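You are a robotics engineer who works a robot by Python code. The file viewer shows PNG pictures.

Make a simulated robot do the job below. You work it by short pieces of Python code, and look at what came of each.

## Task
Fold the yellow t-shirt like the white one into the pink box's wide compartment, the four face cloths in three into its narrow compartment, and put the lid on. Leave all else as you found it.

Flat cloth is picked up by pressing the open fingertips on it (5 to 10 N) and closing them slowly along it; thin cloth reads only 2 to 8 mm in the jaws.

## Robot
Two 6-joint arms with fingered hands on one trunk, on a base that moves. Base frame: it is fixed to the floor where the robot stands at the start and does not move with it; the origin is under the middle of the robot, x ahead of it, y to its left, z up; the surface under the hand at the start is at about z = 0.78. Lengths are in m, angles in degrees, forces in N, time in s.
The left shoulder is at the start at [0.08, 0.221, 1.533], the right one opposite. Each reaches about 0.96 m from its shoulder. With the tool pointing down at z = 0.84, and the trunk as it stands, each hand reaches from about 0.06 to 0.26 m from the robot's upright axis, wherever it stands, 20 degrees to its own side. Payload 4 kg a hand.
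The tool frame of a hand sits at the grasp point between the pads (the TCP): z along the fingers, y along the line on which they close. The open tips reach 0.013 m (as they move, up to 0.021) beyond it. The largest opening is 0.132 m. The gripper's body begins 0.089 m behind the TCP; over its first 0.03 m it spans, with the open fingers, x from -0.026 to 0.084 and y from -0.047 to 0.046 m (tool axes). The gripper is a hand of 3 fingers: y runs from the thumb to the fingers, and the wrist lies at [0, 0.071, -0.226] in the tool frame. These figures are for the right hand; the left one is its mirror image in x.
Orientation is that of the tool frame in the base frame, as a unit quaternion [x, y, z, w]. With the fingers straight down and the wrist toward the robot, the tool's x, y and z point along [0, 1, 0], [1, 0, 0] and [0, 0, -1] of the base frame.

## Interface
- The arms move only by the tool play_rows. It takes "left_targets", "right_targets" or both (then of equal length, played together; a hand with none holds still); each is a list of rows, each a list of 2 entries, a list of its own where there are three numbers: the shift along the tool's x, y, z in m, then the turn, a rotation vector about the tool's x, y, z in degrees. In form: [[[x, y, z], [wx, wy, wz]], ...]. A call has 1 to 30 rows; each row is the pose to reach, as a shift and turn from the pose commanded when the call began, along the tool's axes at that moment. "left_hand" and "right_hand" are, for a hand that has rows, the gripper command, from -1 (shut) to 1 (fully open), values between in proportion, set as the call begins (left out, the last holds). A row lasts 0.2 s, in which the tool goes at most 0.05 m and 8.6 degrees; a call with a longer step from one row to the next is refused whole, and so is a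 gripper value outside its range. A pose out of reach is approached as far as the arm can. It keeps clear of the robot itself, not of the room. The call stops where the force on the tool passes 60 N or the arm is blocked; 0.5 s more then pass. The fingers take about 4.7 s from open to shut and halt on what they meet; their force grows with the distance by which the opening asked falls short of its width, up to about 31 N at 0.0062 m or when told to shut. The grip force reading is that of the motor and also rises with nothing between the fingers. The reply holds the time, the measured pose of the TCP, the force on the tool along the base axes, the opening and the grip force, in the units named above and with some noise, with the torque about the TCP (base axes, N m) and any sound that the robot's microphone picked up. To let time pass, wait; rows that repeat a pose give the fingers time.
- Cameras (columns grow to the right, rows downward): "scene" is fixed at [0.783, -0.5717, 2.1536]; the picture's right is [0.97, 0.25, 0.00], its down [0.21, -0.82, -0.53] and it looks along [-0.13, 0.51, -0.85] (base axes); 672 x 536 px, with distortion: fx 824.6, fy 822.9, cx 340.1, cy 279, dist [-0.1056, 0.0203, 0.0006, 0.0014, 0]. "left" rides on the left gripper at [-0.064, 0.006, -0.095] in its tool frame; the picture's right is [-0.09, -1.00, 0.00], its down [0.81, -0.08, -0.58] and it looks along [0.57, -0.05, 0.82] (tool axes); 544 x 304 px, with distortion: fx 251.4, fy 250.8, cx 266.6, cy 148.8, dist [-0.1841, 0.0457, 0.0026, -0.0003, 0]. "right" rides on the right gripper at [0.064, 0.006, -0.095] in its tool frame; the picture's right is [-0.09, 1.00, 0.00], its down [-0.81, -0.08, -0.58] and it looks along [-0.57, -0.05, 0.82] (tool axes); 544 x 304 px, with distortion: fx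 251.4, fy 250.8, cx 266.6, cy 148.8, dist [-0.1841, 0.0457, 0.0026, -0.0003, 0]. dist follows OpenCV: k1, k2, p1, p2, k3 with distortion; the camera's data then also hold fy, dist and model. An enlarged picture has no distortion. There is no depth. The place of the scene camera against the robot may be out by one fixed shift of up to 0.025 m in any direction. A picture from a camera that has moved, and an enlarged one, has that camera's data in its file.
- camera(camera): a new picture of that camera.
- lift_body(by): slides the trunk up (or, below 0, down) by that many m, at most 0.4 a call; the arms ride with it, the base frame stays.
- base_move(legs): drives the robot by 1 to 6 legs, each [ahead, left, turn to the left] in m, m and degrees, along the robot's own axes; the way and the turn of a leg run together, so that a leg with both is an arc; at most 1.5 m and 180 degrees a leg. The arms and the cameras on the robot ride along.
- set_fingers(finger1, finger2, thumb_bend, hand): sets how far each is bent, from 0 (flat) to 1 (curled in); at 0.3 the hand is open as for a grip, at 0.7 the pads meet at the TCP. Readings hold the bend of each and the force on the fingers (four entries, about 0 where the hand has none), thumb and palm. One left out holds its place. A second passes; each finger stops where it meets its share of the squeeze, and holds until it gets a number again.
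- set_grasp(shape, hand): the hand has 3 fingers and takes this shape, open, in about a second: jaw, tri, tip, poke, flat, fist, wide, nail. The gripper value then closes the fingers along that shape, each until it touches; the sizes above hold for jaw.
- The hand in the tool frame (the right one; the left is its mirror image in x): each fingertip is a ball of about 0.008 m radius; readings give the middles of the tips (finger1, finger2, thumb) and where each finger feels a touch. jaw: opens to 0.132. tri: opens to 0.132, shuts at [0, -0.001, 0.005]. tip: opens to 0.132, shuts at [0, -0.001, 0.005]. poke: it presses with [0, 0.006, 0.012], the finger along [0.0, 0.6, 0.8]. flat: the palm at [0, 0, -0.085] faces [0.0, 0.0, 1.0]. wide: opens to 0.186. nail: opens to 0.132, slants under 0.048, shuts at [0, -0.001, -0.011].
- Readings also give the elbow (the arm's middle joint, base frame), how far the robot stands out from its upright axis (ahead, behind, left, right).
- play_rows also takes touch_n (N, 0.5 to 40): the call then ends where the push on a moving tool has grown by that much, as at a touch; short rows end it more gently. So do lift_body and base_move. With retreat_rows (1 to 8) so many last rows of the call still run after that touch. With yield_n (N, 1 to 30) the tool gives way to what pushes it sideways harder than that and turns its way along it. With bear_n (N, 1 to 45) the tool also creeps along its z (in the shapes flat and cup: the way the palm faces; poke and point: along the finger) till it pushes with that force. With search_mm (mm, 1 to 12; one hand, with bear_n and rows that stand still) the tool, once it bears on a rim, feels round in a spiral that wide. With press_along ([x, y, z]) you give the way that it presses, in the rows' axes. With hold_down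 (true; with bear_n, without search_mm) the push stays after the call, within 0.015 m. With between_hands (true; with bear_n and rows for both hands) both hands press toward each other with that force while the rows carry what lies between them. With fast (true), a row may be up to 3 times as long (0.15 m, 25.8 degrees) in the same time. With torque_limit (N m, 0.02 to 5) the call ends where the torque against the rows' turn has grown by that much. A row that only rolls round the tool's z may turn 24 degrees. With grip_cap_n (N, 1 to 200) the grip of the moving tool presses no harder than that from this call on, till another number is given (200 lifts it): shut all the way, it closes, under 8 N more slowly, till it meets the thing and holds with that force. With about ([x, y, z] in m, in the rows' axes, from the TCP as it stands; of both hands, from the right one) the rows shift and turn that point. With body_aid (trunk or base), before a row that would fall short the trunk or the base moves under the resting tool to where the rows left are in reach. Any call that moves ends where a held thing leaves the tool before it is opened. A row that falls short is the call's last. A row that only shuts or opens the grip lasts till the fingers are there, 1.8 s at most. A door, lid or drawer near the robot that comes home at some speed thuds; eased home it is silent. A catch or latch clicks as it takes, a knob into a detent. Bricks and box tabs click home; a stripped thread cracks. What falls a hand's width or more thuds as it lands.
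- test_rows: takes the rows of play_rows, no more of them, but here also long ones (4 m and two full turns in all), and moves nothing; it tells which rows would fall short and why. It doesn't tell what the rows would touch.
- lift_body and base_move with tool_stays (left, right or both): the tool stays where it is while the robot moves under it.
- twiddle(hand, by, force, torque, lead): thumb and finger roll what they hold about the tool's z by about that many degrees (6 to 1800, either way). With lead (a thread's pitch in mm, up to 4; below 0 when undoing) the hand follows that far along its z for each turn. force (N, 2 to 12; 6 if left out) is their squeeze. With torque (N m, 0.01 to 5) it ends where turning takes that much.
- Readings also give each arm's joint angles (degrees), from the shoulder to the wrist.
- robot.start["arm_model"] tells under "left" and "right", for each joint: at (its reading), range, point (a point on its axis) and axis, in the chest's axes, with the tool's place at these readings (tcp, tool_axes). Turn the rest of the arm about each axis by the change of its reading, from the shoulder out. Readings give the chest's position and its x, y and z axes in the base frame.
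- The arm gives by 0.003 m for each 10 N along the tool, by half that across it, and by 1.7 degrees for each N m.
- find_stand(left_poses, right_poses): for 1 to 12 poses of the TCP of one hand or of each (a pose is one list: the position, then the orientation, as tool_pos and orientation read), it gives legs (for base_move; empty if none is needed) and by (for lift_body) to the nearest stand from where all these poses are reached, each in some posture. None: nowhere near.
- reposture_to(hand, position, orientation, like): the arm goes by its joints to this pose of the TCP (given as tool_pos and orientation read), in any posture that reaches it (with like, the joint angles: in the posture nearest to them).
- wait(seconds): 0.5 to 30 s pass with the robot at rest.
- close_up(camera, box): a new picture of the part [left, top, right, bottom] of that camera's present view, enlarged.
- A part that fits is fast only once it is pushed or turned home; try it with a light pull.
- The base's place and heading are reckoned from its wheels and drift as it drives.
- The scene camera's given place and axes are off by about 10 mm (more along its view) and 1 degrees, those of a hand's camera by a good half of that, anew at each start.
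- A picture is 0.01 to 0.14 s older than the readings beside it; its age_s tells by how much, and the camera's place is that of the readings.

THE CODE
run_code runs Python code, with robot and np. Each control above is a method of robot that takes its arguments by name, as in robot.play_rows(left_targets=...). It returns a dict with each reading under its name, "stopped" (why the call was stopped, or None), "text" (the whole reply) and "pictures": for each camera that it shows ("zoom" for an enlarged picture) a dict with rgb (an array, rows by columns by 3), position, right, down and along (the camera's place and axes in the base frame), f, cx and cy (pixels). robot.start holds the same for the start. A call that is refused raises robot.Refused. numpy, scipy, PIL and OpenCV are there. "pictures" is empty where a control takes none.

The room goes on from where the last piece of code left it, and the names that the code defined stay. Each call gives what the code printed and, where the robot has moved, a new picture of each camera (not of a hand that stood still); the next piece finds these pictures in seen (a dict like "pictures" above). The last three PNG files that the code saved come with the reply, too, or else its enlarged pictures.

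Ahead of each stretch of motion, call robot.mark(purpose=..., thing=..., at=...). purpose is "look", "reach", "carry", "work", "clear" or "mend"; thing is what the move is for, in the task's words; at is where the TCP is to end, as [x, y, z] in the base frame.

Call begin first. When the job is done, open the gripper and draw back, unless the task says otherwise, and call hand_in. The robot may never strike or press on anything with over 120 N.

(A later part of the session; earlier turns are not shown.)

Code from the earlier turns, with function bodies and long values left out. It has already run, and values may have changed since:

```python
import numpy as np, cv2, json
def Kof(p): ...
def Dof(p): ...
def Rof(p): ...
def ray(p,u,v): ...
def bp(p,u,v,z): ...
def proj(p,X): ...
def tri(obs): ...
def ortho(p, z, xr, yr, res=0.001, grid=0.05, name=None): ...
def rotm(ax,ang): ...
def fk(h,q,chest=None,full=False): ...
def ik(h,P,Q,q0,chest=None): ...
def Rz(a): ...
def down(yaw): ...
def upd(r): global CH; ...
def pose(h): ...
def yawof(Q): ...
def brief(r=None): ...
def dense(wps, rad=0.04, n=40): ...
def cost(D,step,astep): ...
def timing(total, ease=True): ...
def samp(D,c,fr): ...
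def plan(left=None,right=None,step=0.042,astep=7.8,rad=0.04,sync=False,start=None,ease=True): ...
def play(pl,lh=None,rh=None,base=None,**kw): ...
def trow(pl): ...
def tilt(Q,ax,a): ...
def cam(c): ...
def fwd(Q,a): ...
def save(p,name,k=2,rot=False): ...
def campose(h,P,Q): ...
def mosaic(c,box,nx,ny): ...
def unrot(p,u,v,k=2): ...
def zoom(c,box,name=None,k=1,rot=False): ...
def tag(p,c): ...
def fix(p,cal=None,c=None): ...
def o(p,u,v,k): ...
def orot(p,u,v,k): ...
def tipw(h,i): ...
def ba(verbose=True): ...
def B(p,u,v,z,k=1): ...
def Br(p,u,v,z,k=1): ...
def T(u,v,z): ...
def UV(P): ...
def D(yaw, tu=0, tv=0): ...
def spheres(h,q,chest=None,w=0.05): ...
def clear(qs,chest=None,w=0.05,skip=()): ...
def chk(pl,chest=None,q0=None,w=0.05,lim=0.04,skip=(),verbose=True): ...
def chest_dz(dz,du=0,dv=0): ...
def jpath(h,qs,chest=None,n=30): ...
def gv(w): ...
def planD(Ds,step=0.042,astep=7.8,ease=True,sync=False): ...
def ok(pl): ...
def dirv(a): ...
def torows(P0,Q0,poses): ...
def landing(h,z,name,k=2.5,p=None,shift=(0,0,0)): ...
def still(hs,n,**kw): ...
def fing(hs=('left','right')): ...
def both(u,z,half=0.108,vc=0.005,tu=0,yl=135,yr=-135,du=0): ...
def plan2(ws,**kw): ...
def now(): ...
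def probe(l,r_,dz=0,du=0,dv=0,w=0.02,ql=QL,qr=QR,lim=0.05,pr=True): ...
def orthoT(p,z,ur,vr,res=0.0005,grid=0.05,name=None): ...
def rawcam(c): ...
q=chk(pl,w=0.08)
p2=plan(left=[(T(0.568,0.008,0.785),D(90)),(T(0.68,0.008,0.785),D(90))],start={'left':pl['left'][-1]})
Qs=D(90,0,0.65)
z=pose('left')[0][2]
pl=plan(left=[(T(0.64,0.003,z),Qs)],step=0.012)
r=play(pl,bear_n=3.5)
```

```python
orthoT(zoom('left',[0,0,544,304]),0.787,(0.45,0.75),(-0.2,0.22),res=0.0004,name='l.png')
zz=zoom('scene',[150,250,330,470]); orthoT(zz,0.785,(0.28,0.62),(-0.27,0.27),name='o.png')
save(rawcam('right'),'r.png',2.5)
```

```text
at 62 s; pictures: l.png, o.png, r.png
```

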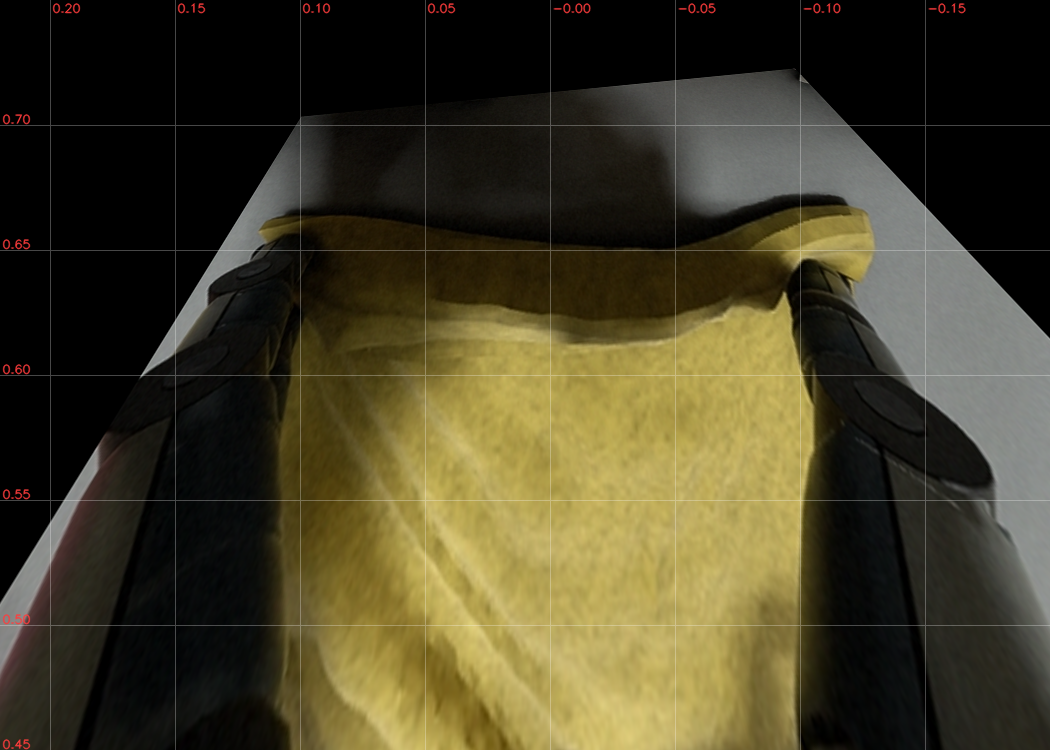

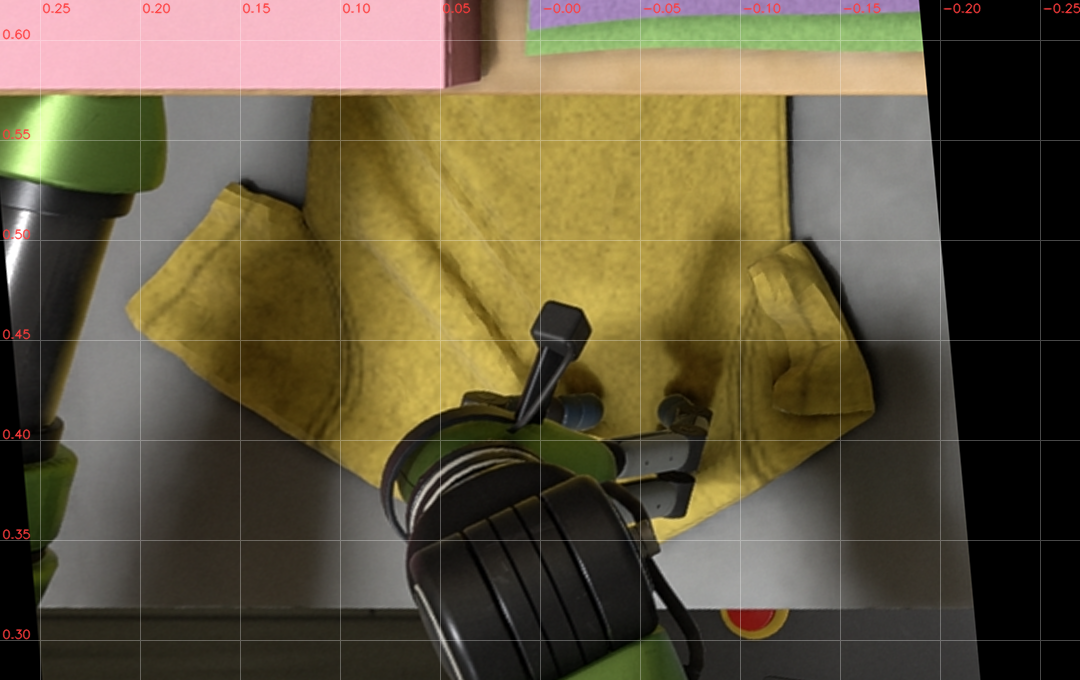

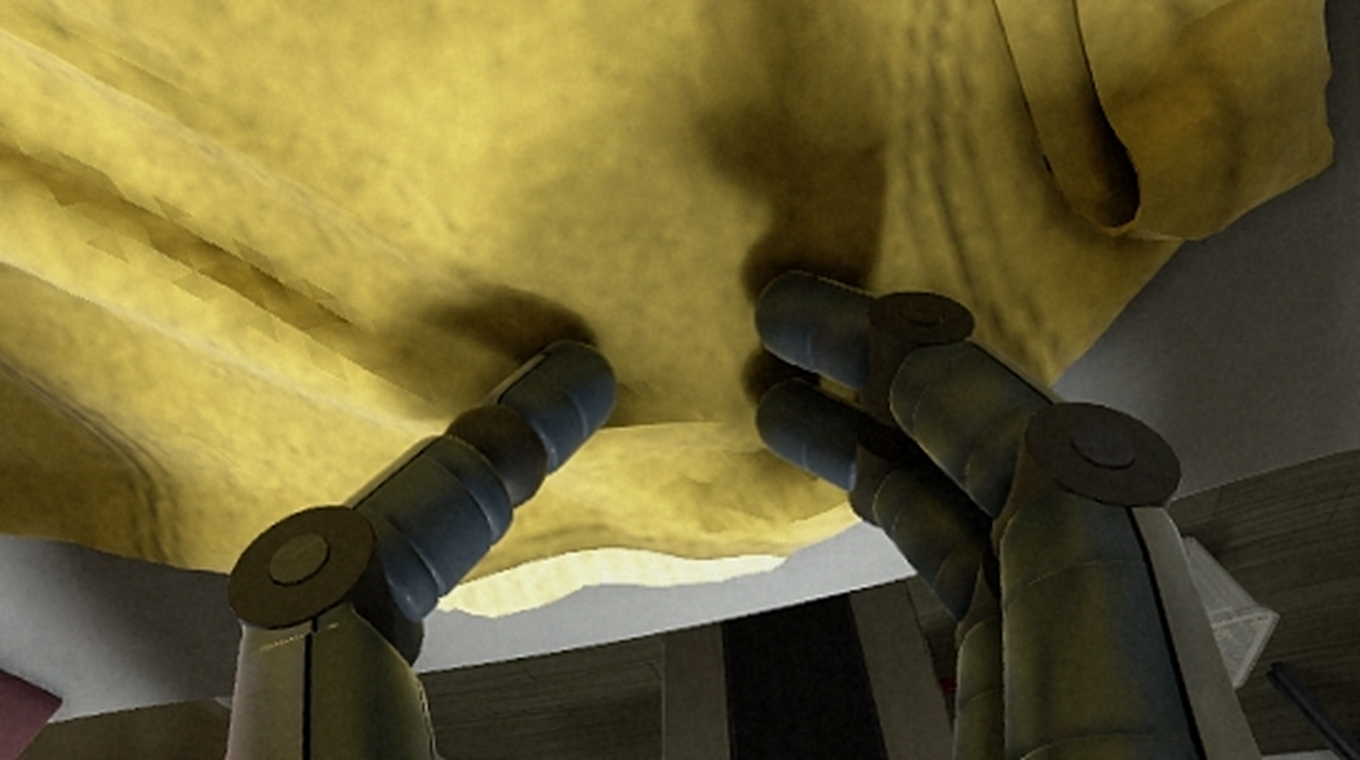

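```python
z=pose('right')[0][2]
robot.mark(purpose='mend',thing='yellow t-shirt',at=T(0.365,-0.035,z).round(3).tolist())
pl=plan(right=[(T(0.365,-0.035,z),D(-105))],step=0.012); r=play(pl,bear_n=12); brief(r)
orthoT(zoom('left',[0,0,544,304]),0.787,(0.45,0.75),(-0.2,0.22),res=0.0004,name='l.png')
zz=zoom('scene',[150,250,330,470]); orthoT(zz,0.785,(0.25,0.62),(-0.27,0.27),name='o.png');
```

```text
t 63.5 stopped None
  left [0.6334, 0.0926, 0.7764] yaw 97.6 z [-0.    0.01 -1.  ] F [-2.7, -0.2, 3.3] w 0.185 gf 0.1 q [-6.3, 27.8, 0.0, 57.6, 39.3, -77.5, 97.8]
  right [0.369, 0.0163, 0.7954] yaw -96.7 z [ 0.01  0.   -1.  ] F [6.7, -0.1, 11.0] w 0.0264 gf 0.1 q [-31.0, -8.8, 0.0, 107.6, 31.8, -73.9, 125.3]
at 64 s; pictures: scene, right, l.png, o.png
```

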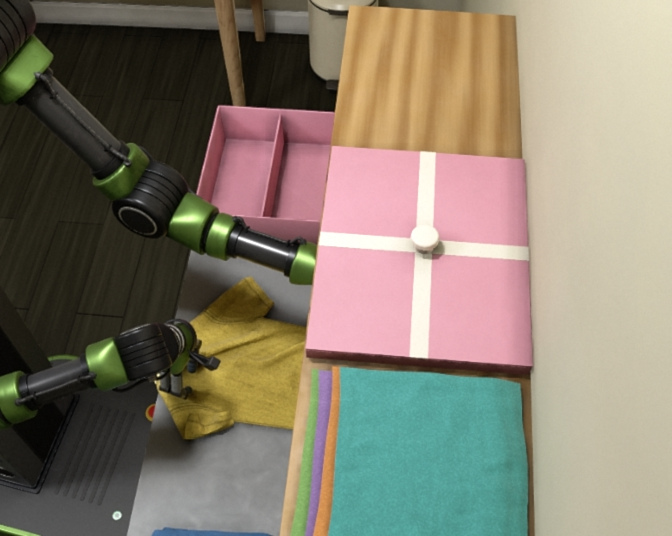

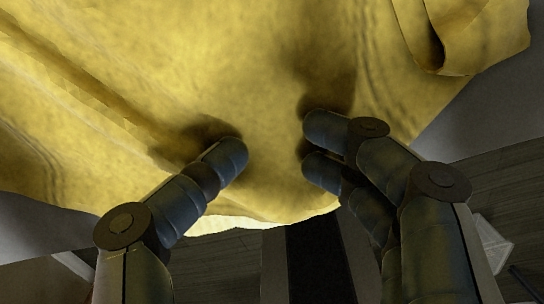

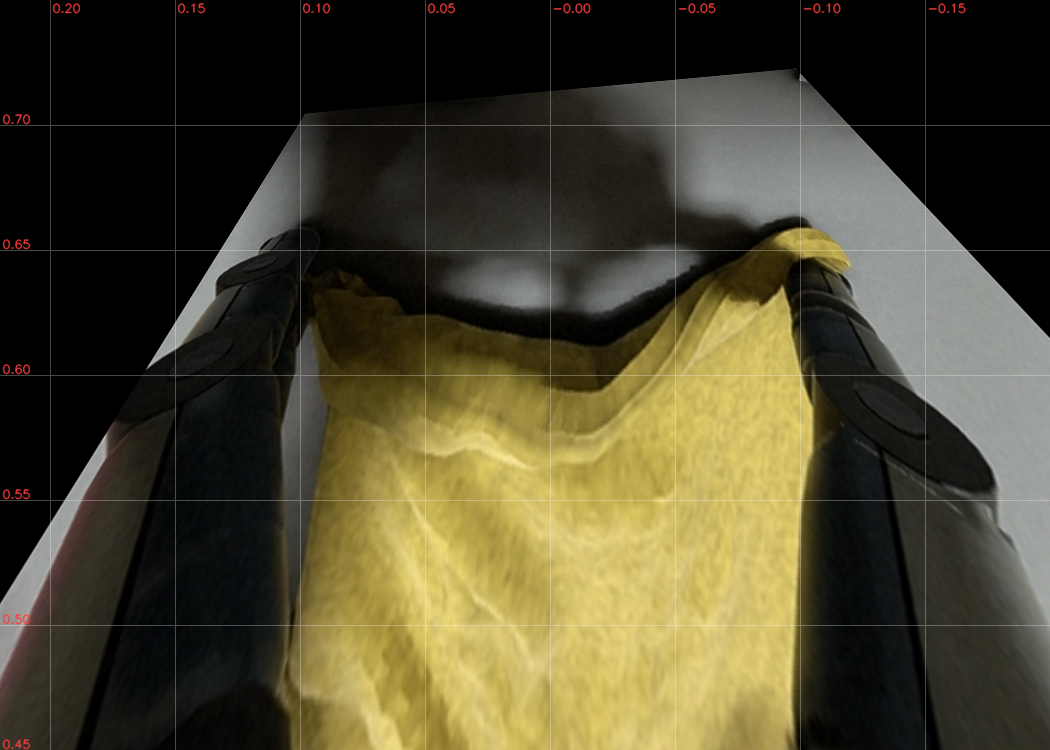

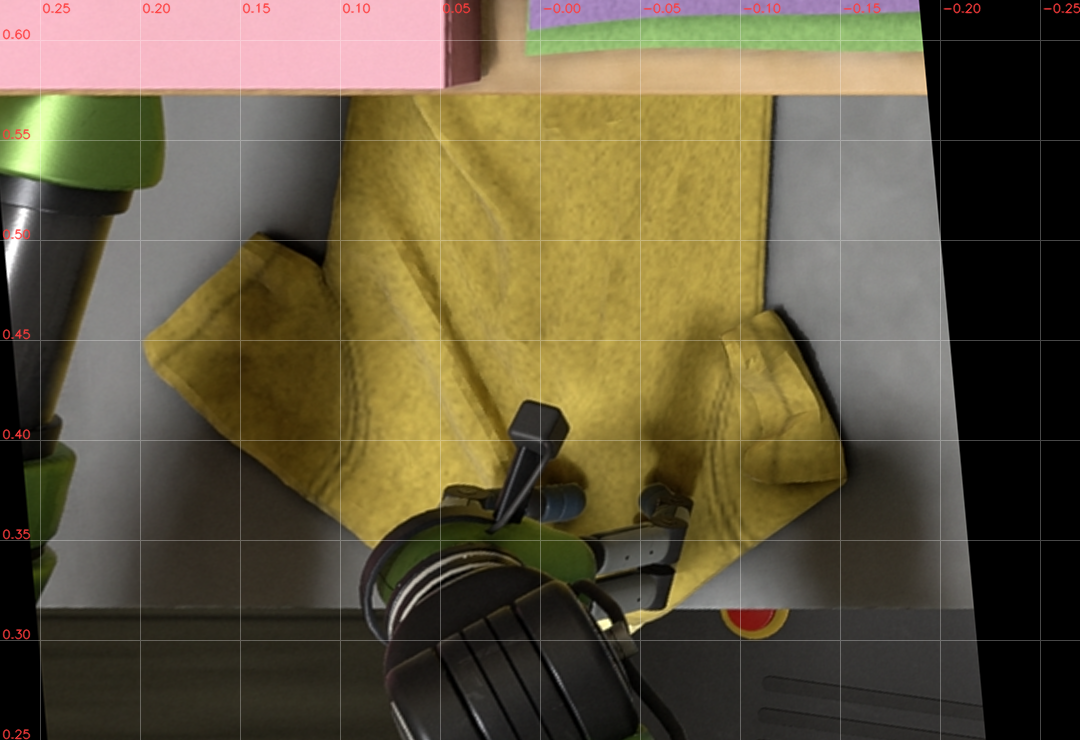

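```python
z=pose('left')[0][2]
robot.mark(purpose='mend',thing='yellow t-shirt',at=T(0.665,0.0,0.82).round(3).tolist())
pl=plan(left=[(T(0.668,-0.002,z+0.0005),Qs),(T(0.672,-0.002,0.80),Qs),(T(0.64,0.0,0.825),D(90))],step=0.013,rad=0.008); chk(pl,w=0.13); r=play(pl); brief(r)
save(zoom('left',[0,0,544,304]),'l.png',2.5)
orthoT(zoom('left',[0,0,544,304]),0.787,(0.3,0.75),(-0.25,0.25),res=0.0005,name='o.png');
```

```text
left rows 9 err 0.0000@7 dq 5 end [ -6.  27.  67.  39. -84. 104.] min [ -6.  27.  47.  39. -84.  95.] max [ -6.  34.  67.  40. -74. 104.]
  close: {'l:table': (0.032, 'fing', 1), 'l:white': (0.018, 'tip', 3), 'l:tray': (0.022, 'fing', 3), 'l:shelf': (0.022, 'wrist', 8)}
t 66.5 stopped None
  left [0.6335, 0.0888, 0.8238] yaw 98.7 z [-0.    0.01 -1.  ] F [-0.2, 0.1, -0.3] w 0.185 gf 0.0 q [-6.8, 26.5, 0.0, 67.5, 38.1, -83.3, 104.5]
  right [0.3677, 0.0165, 0.796] yaw -96.7 z [ 0.  0. -1.] F [2.8, 0.5, 12.8] w 0.0247 gf 0.1 q [-31.1, -8.9, 0.0, 107.7, 31.8, -74.0, 125.5]
at 67 s; pictures: scene, left, l.png, o.png
```

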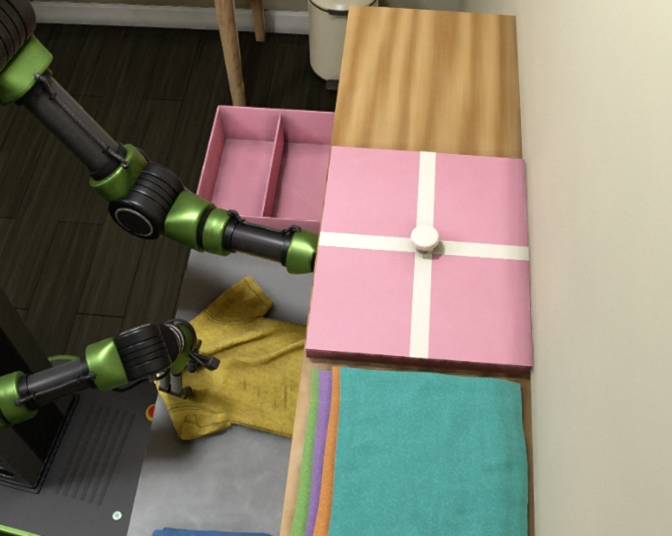

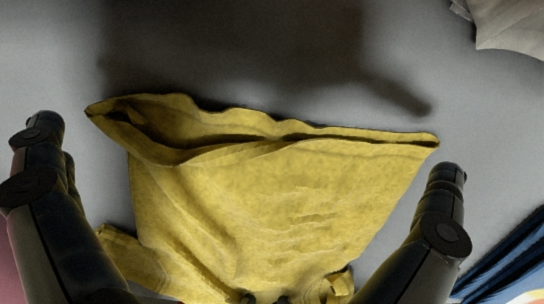

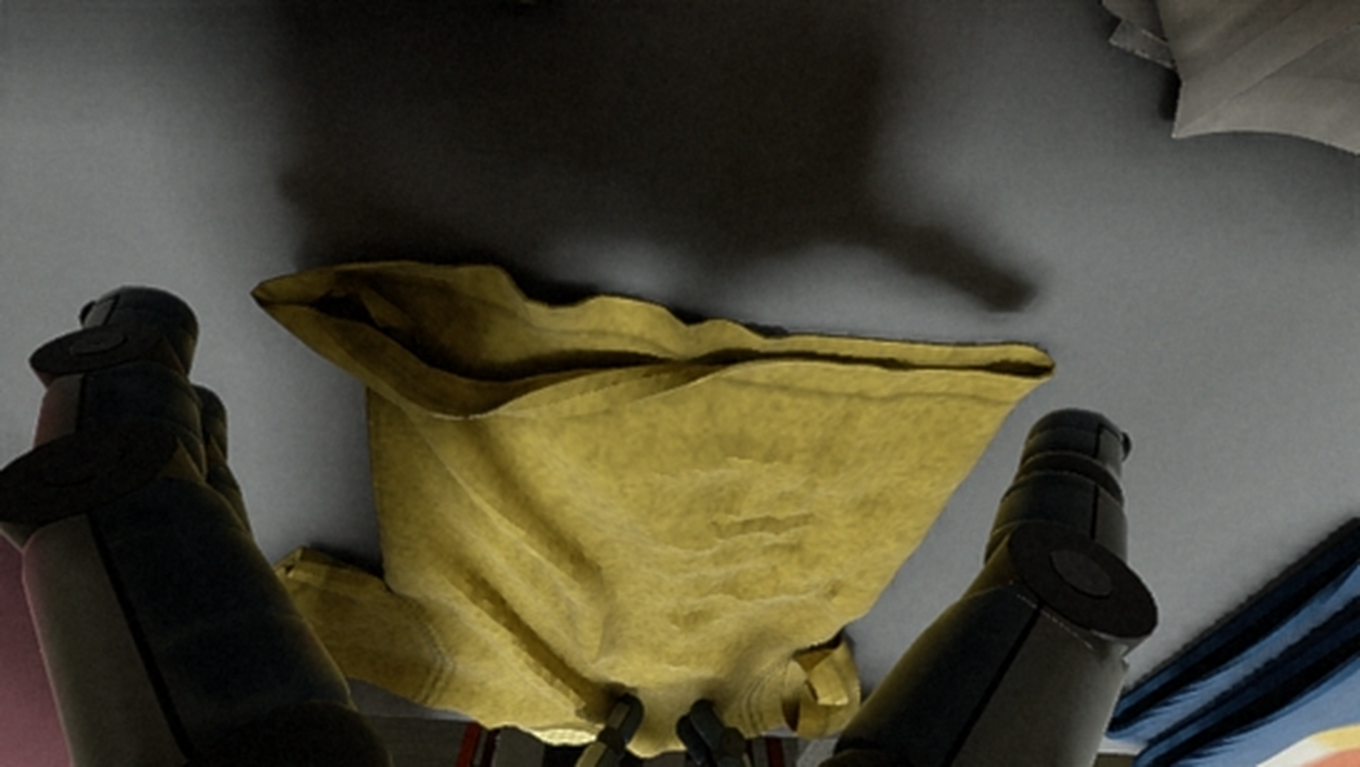

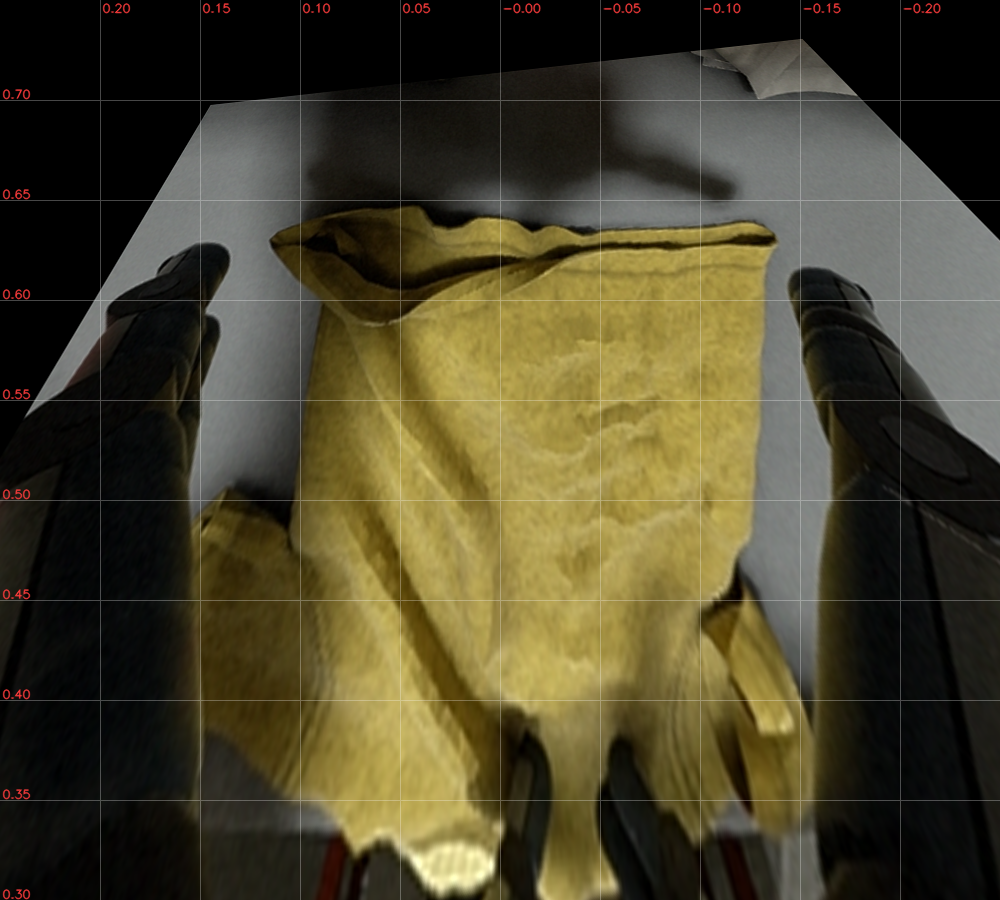

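```python
robot.mark(purpose='mend',thing='yellow t-shirt',at=T(0.43,0.10,0.80).round(3).tolist())
r=upd(robot.set_grasp(shape='jaw',hand='left'))
pl=plan(left=[(T(0.56,0.06,0.84),D(90)),(T(0.435,0.098,0.84),D(90)),(T(0.43,0.10,0.818),D(90))],step=0.02,rad=0.03); chk(pl,w=0.08)
pl['left']+= [pl['left'][-1]]*1
if ok(pl):
    r=play(pl,lh=gv(0.03)); brief(r)
    landing('left',0.787,'l.png')
    zz=zoom('scene',[150,250,330,470]); orthoT(zz,0.785,(0.25,0.62),(-0.27,0.27),name='o.png');
```

```text
left rows 14 err 0.0000@11 dq 5 end [  1.  -9. 111.  40. -95. 103.] min [ -6.  -9.  70.  38. -98. 103.] max [  1.  25. 112.  40. -84. 106.]
  close: {'l:shelf': (0.016, 'wrist', 2), 'l:lid': (0.039, 'wrist', 2), 'arms': (0.035, 'fing-fing', 13)}
t 70.8 stopped None
  left [0.4123, 0.1597, 0.8179] yaw 97.8 z [ 0. -0. -1.] F [0.0, 0.0, 0.2] w 0.0291 gf 0.0 q [1.6, -9.0, 0.0, 111.4, 40.0, -95.4, 102.5]
  right [0.3677, 0.0166, 0.796] yaw -96.7 z [ 0. -0. -1.] F [2.7, 0.0, 12.9] w 0.0247 gf 0.1 q [-31.0, -8.7, 0.0, 107.5, 31.8, -74.1, 125.5]
at 71 s; pictures: scene, left, l.png, o.png
```

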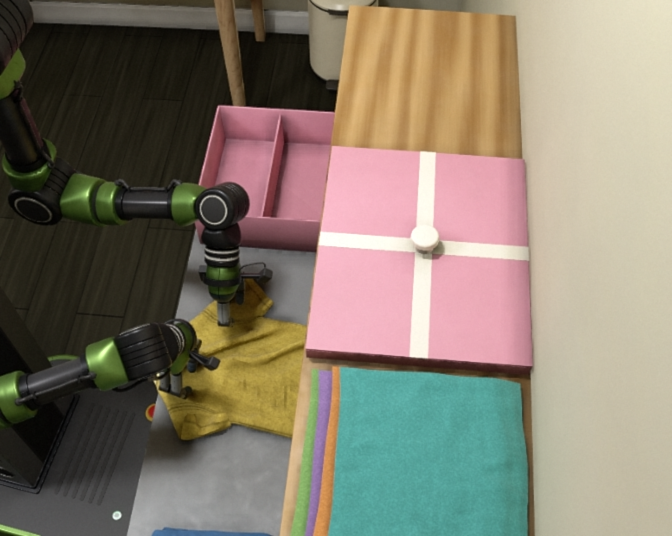

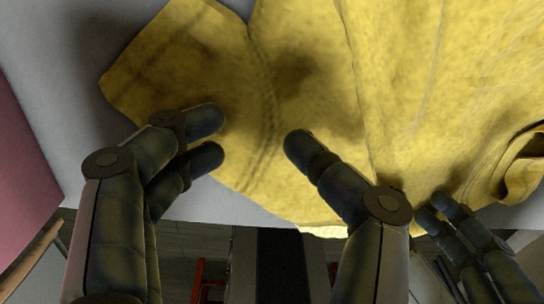

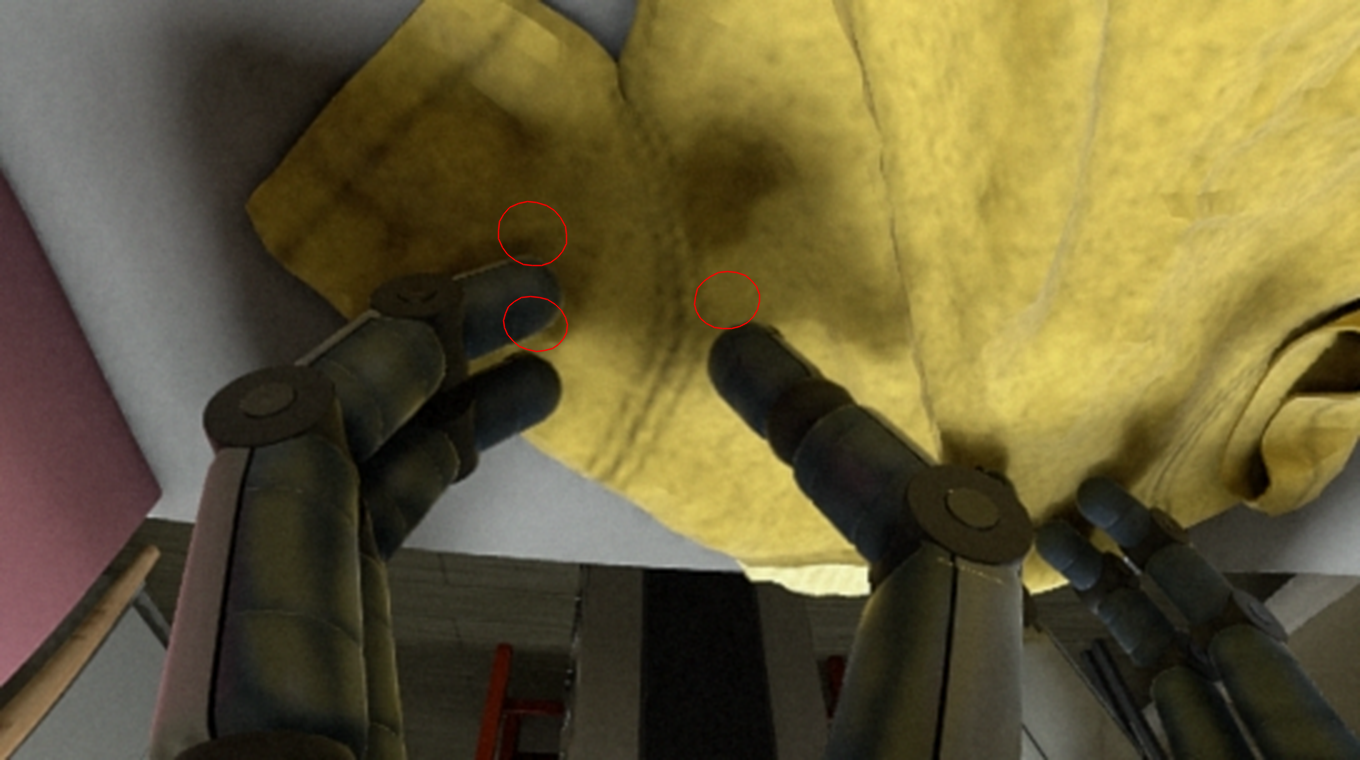

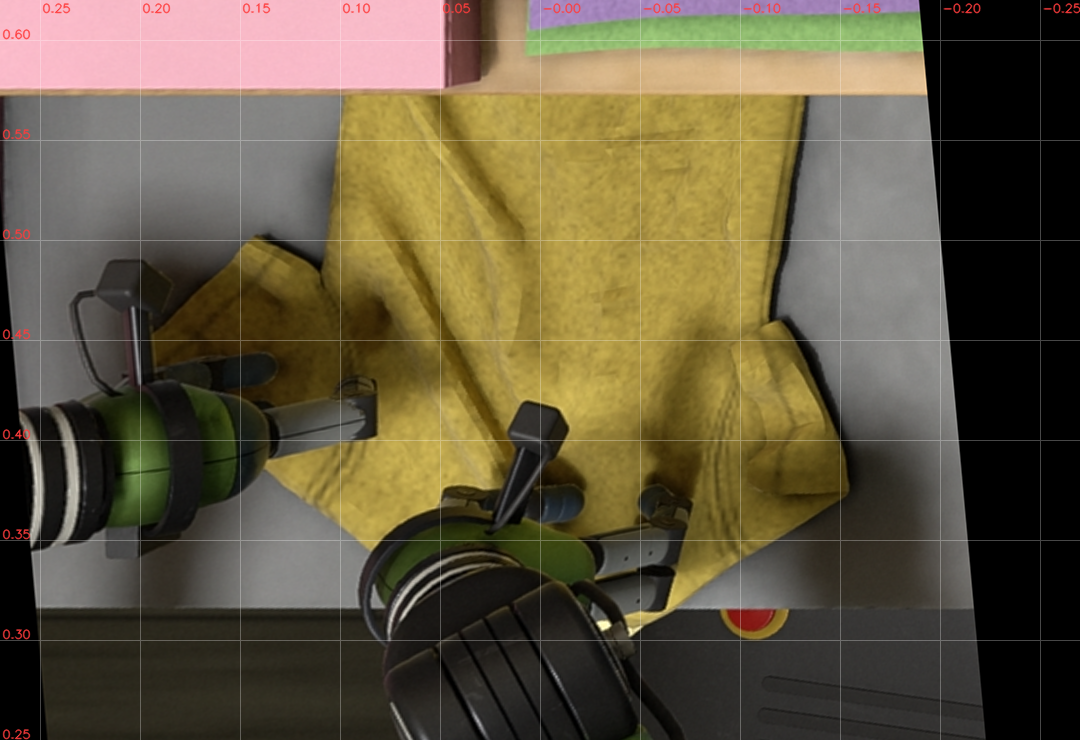

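```python
robot.mark(purpose='mend',thing='yellow t-shirt',at=T(0.388,0.12,0.796).round(3).tolist())
r=play(plan(left=[(T(0.43,0.10,0.80),D(90))],step=0.012))
r=still(['left'],3,bear_n=7)
zl_=pose('left')[0][2]; zr_=pose('right')[0][2]
pl=plan(left=[(T(0.388,0.12,zl_),D(100))],right=[(T(0.375,-0.043,zr_),D(-105))],step=0.01,sync=True)
r=play(pl,bear_n=7); brief(r)
zz=zoom('scene',[150,250,330,470]); orthoT(zz,0.785,(0.25,0.62),(-0.27,0.27),name='o.png');
```

```text
t 75.0 stopped None
  left [0.3685, 0.1721, 0.7956] yaw 107.9 z [ 0.  0. -1.] F [1.7, -1.2, 7.4] w 0.0298 gf 0.0 q [3.9, -17.7, 0.0, 115.1, 38.6, -86.6, 105.4]
  right [0.3747, 0.0097, 0.7961] yaw -97.2 z [-0.01  0.   -1.  ] F [-2.0, 1.3, 8.4] w 0.024 gf 0.0 q [-29.1, -8.0, 0.0, 106.8, 32.7, -75.4, 124.7]
at 75 s; pictures: scene, right, left, o.png
```

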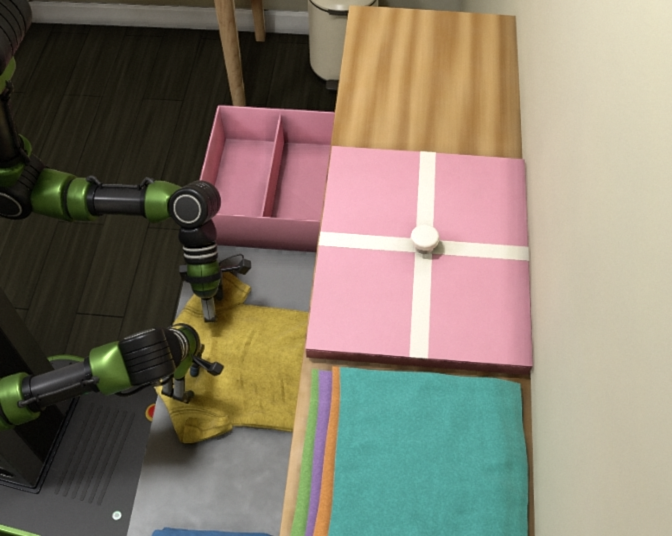

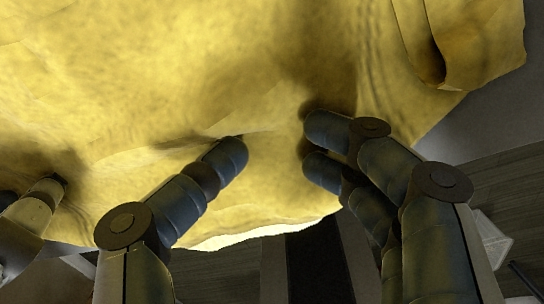

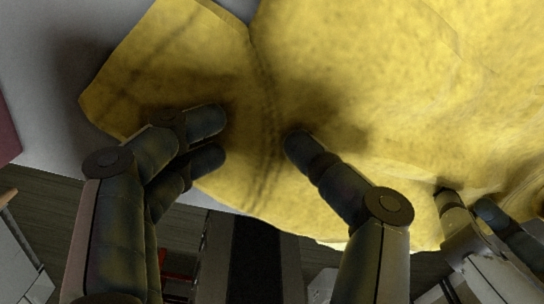

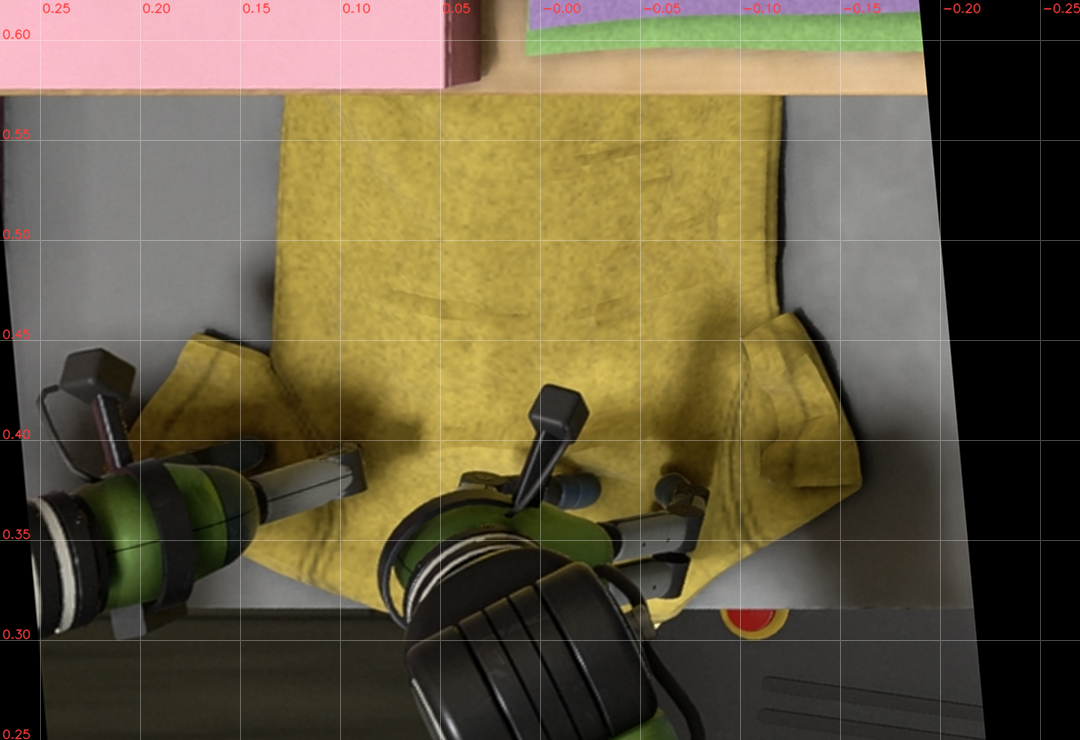

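```python
robot.mark(purpose='mend',thing='yellow t-shirt',at=T(0.435,-0.205,0.80).round(3).tolist())
Qb=D(-85,0,8)
pl=plan(right=[(T(0.378,-0.045,0.815),D(-100,0,3)),(T(0.40,-0.06,0.812),Qb),(T(0.403,-0.075,0.8003),Qb),(T(0.432,-0.205,0.8003),Qb),(T(0.435,-0.21,0.825),Qb)],step=0.014,rad=0.006); chk(pl,w=0.025)
r=play(pl); brief(r)
zz=zoom('scene',[150,250,330,490]); orthoT(zz,0.785,(0.25,0.62),(-0.3,0.27),name='o.png'); save(rawcam('right'),'r.png',2.5)
```

```text
right rows 18 err 0.0000@1 dq 9 end [   4.    3.   97.   49. -109.   86.] min [ -28.   -7.   95.   35. -109.   84.] max [  4.   3. 108.  49. -77. 123.]
  close: {'r:blue': (0.028, 'fing', 15)}
t 79.3 stopped None
  left [0.3684, 0.1723, 0.7956] yaw 107.9 z [ 0.  0. -1.] F [0.2, 0.0, 8.4] w 0.0299 gf 0.0 q [3.9, -17.8, 0.0, 115.3, 38.5, -86.7, 105.4]
  right [0.4602, -0.1491, 0.8226] yaw -77.2 z [-0.02  0.13 -0.99] F [-0.1, -0.1, -0.4] w 0.0258 gf 0.1 q [3.7, 2.8, 0.0, 98.0, 48.6, -108.8, 86.4]
at 79 s; pictures: scene, right, o.png, r.png
```

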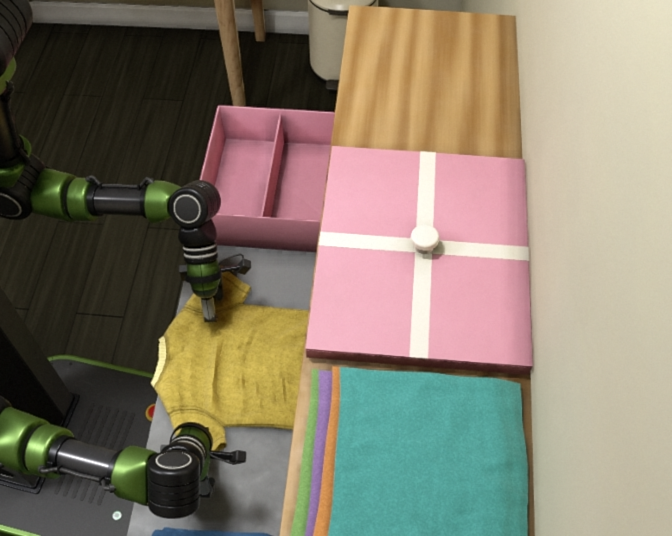

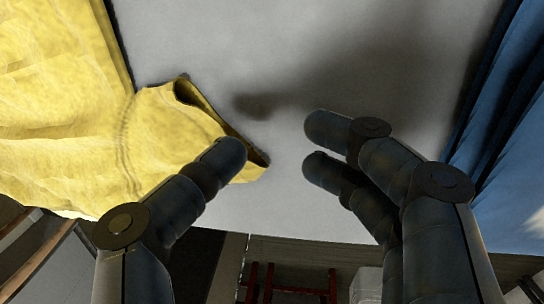

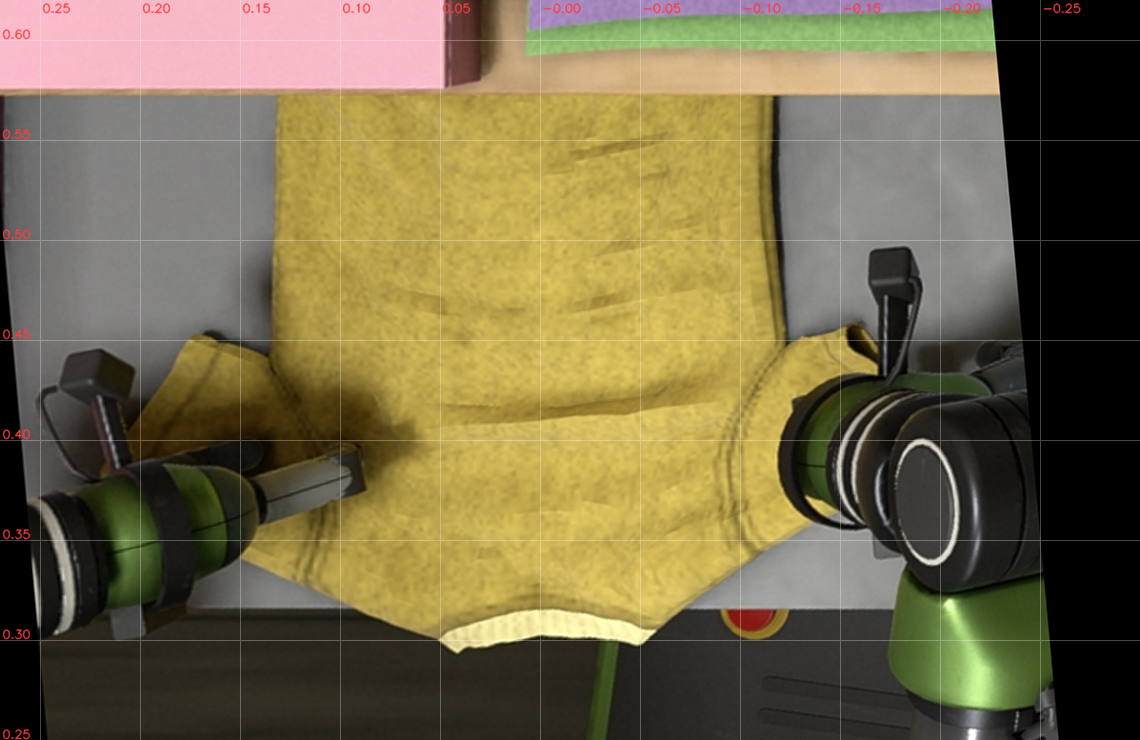

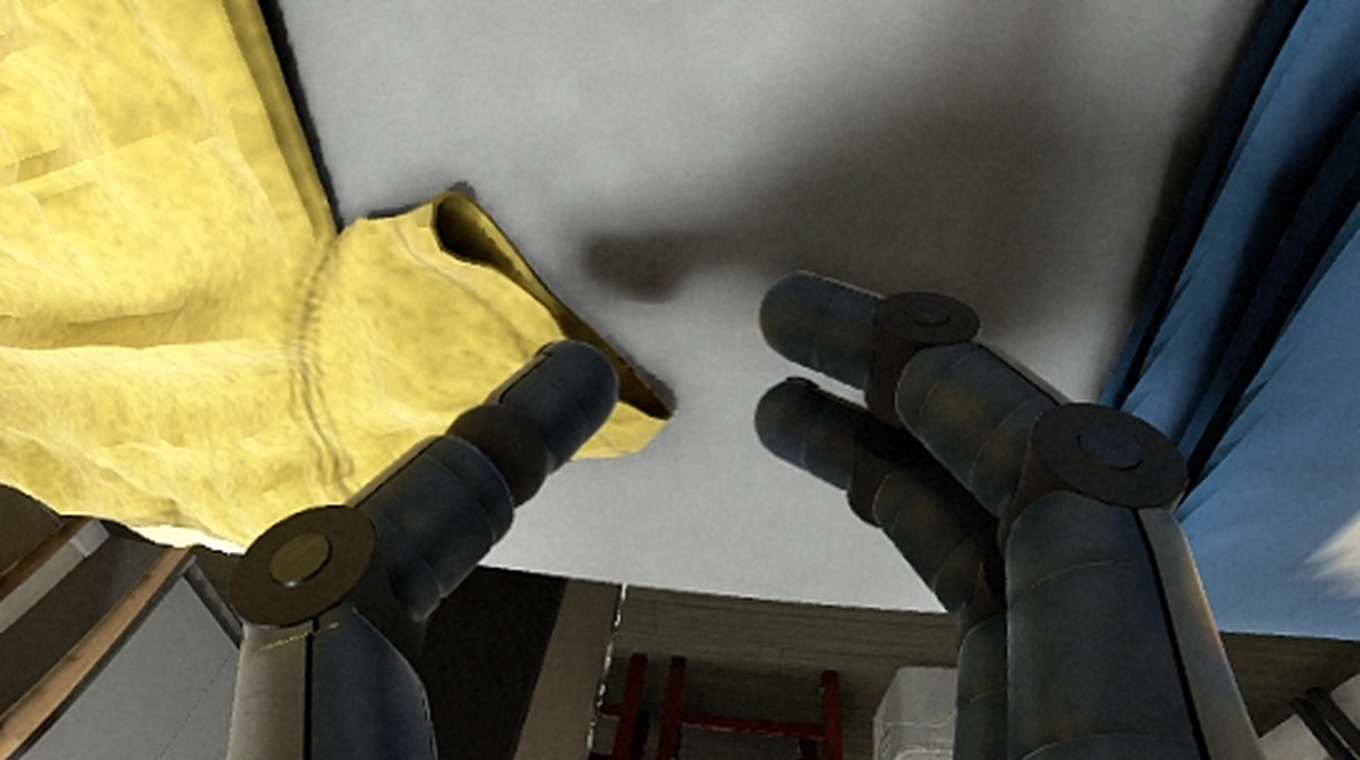

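```python
pr_=rawcam('right')
def Bt(p,u,v,z,k=1): return UV(B(p,u,v,z,k))
a=Bt(pr_,668,415,0.785,2.5); b=Bt(pr_,455,192,0.785,2.5); print(a,b)
e=a[:2]+0.33*(b-a)[:2]; nrm=np.array([(b-a)[1],-(b-a)[0]]); nrm/=np.linalg.norm(nrm); print(e,nrm,np.degrees(np.arctan2(nrm[1],nrm[0])))
ya=-72; pS=e-0.010*dirv(ya)
pl=plan(left=[(T(0.39,0.118,0.83),D(100)),(T(0.53,0.0,0.835),D(95)),(T(0.605,-0.11,0.818),D(90))],right=[(T(*pS,0.818),D(ya))],step=0.03,rad=0.03); q=chk(pl,w=0.035)
if ok(pl):
    robot.mark(purpose='reach',thing='yellow t-shirt',at=T(0.605,-0.11,0.818).round(3).tolist())
    r=play(pl,lh=gv(0.036),rh=gv(0.036)); brief(r)
    pl_=landing('left',0.785,'l.png'); pr_=landing('right',0.785,'r.png'); orthoT(pl_,0.786,(0.45,0.72),(-0.25,0.2),res=0.0004,name='o.png')
```

```text
[ 0.3984 -0.2033  0.785 ] [ 0.4571 -0.1552  0.785 ]
[ 0.4178 -0.1874] [ 0.6345 -0.7729] -50.6152007604404
left rows 13 err 0.0000@11 dq 7 end [-18.  28.  63.  37. -75. 112.] min [-18. -17.  63.  36. -91. 107.] max [  4.  28. 118.  39. -75. 116.]
right rows 13 err 0.0000@12 dq 1 end [  -6.    1.  101.   41. -112.   82.] min [  -6.    1.   98.   41. -112.   82.] max [   3.    3.  101.   48. -109.   86.]
  close: {'r:blue': (0.024, 'fing', 0), 'l:shelf': (0.029, 'wrist', 11)}
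t 82.7 stopped None
  left [0.6138, -0.0243, 0.8145] yaw 98.3 z [-0.01  0.   -1.  ] F [-0.3, 0.3, -0.1] w 0.0371 gf 0.0 q [-18.5, 27.8, 0.0, 63.9, 36.6, -74.8, 112.3]
  right [0.4357, -0.1183, 0.8178] yaw -63.8 z [-0.  0. -1.] F [0.5, 0.3, 0.0] w 0.0359 gf 0.0 q [-5.7, 1.0, 0.0, 101.2, 40.8, -112.3, 82.1]
at 83 s; pictures: scene, right, left, l.png, r.png, o.png
```

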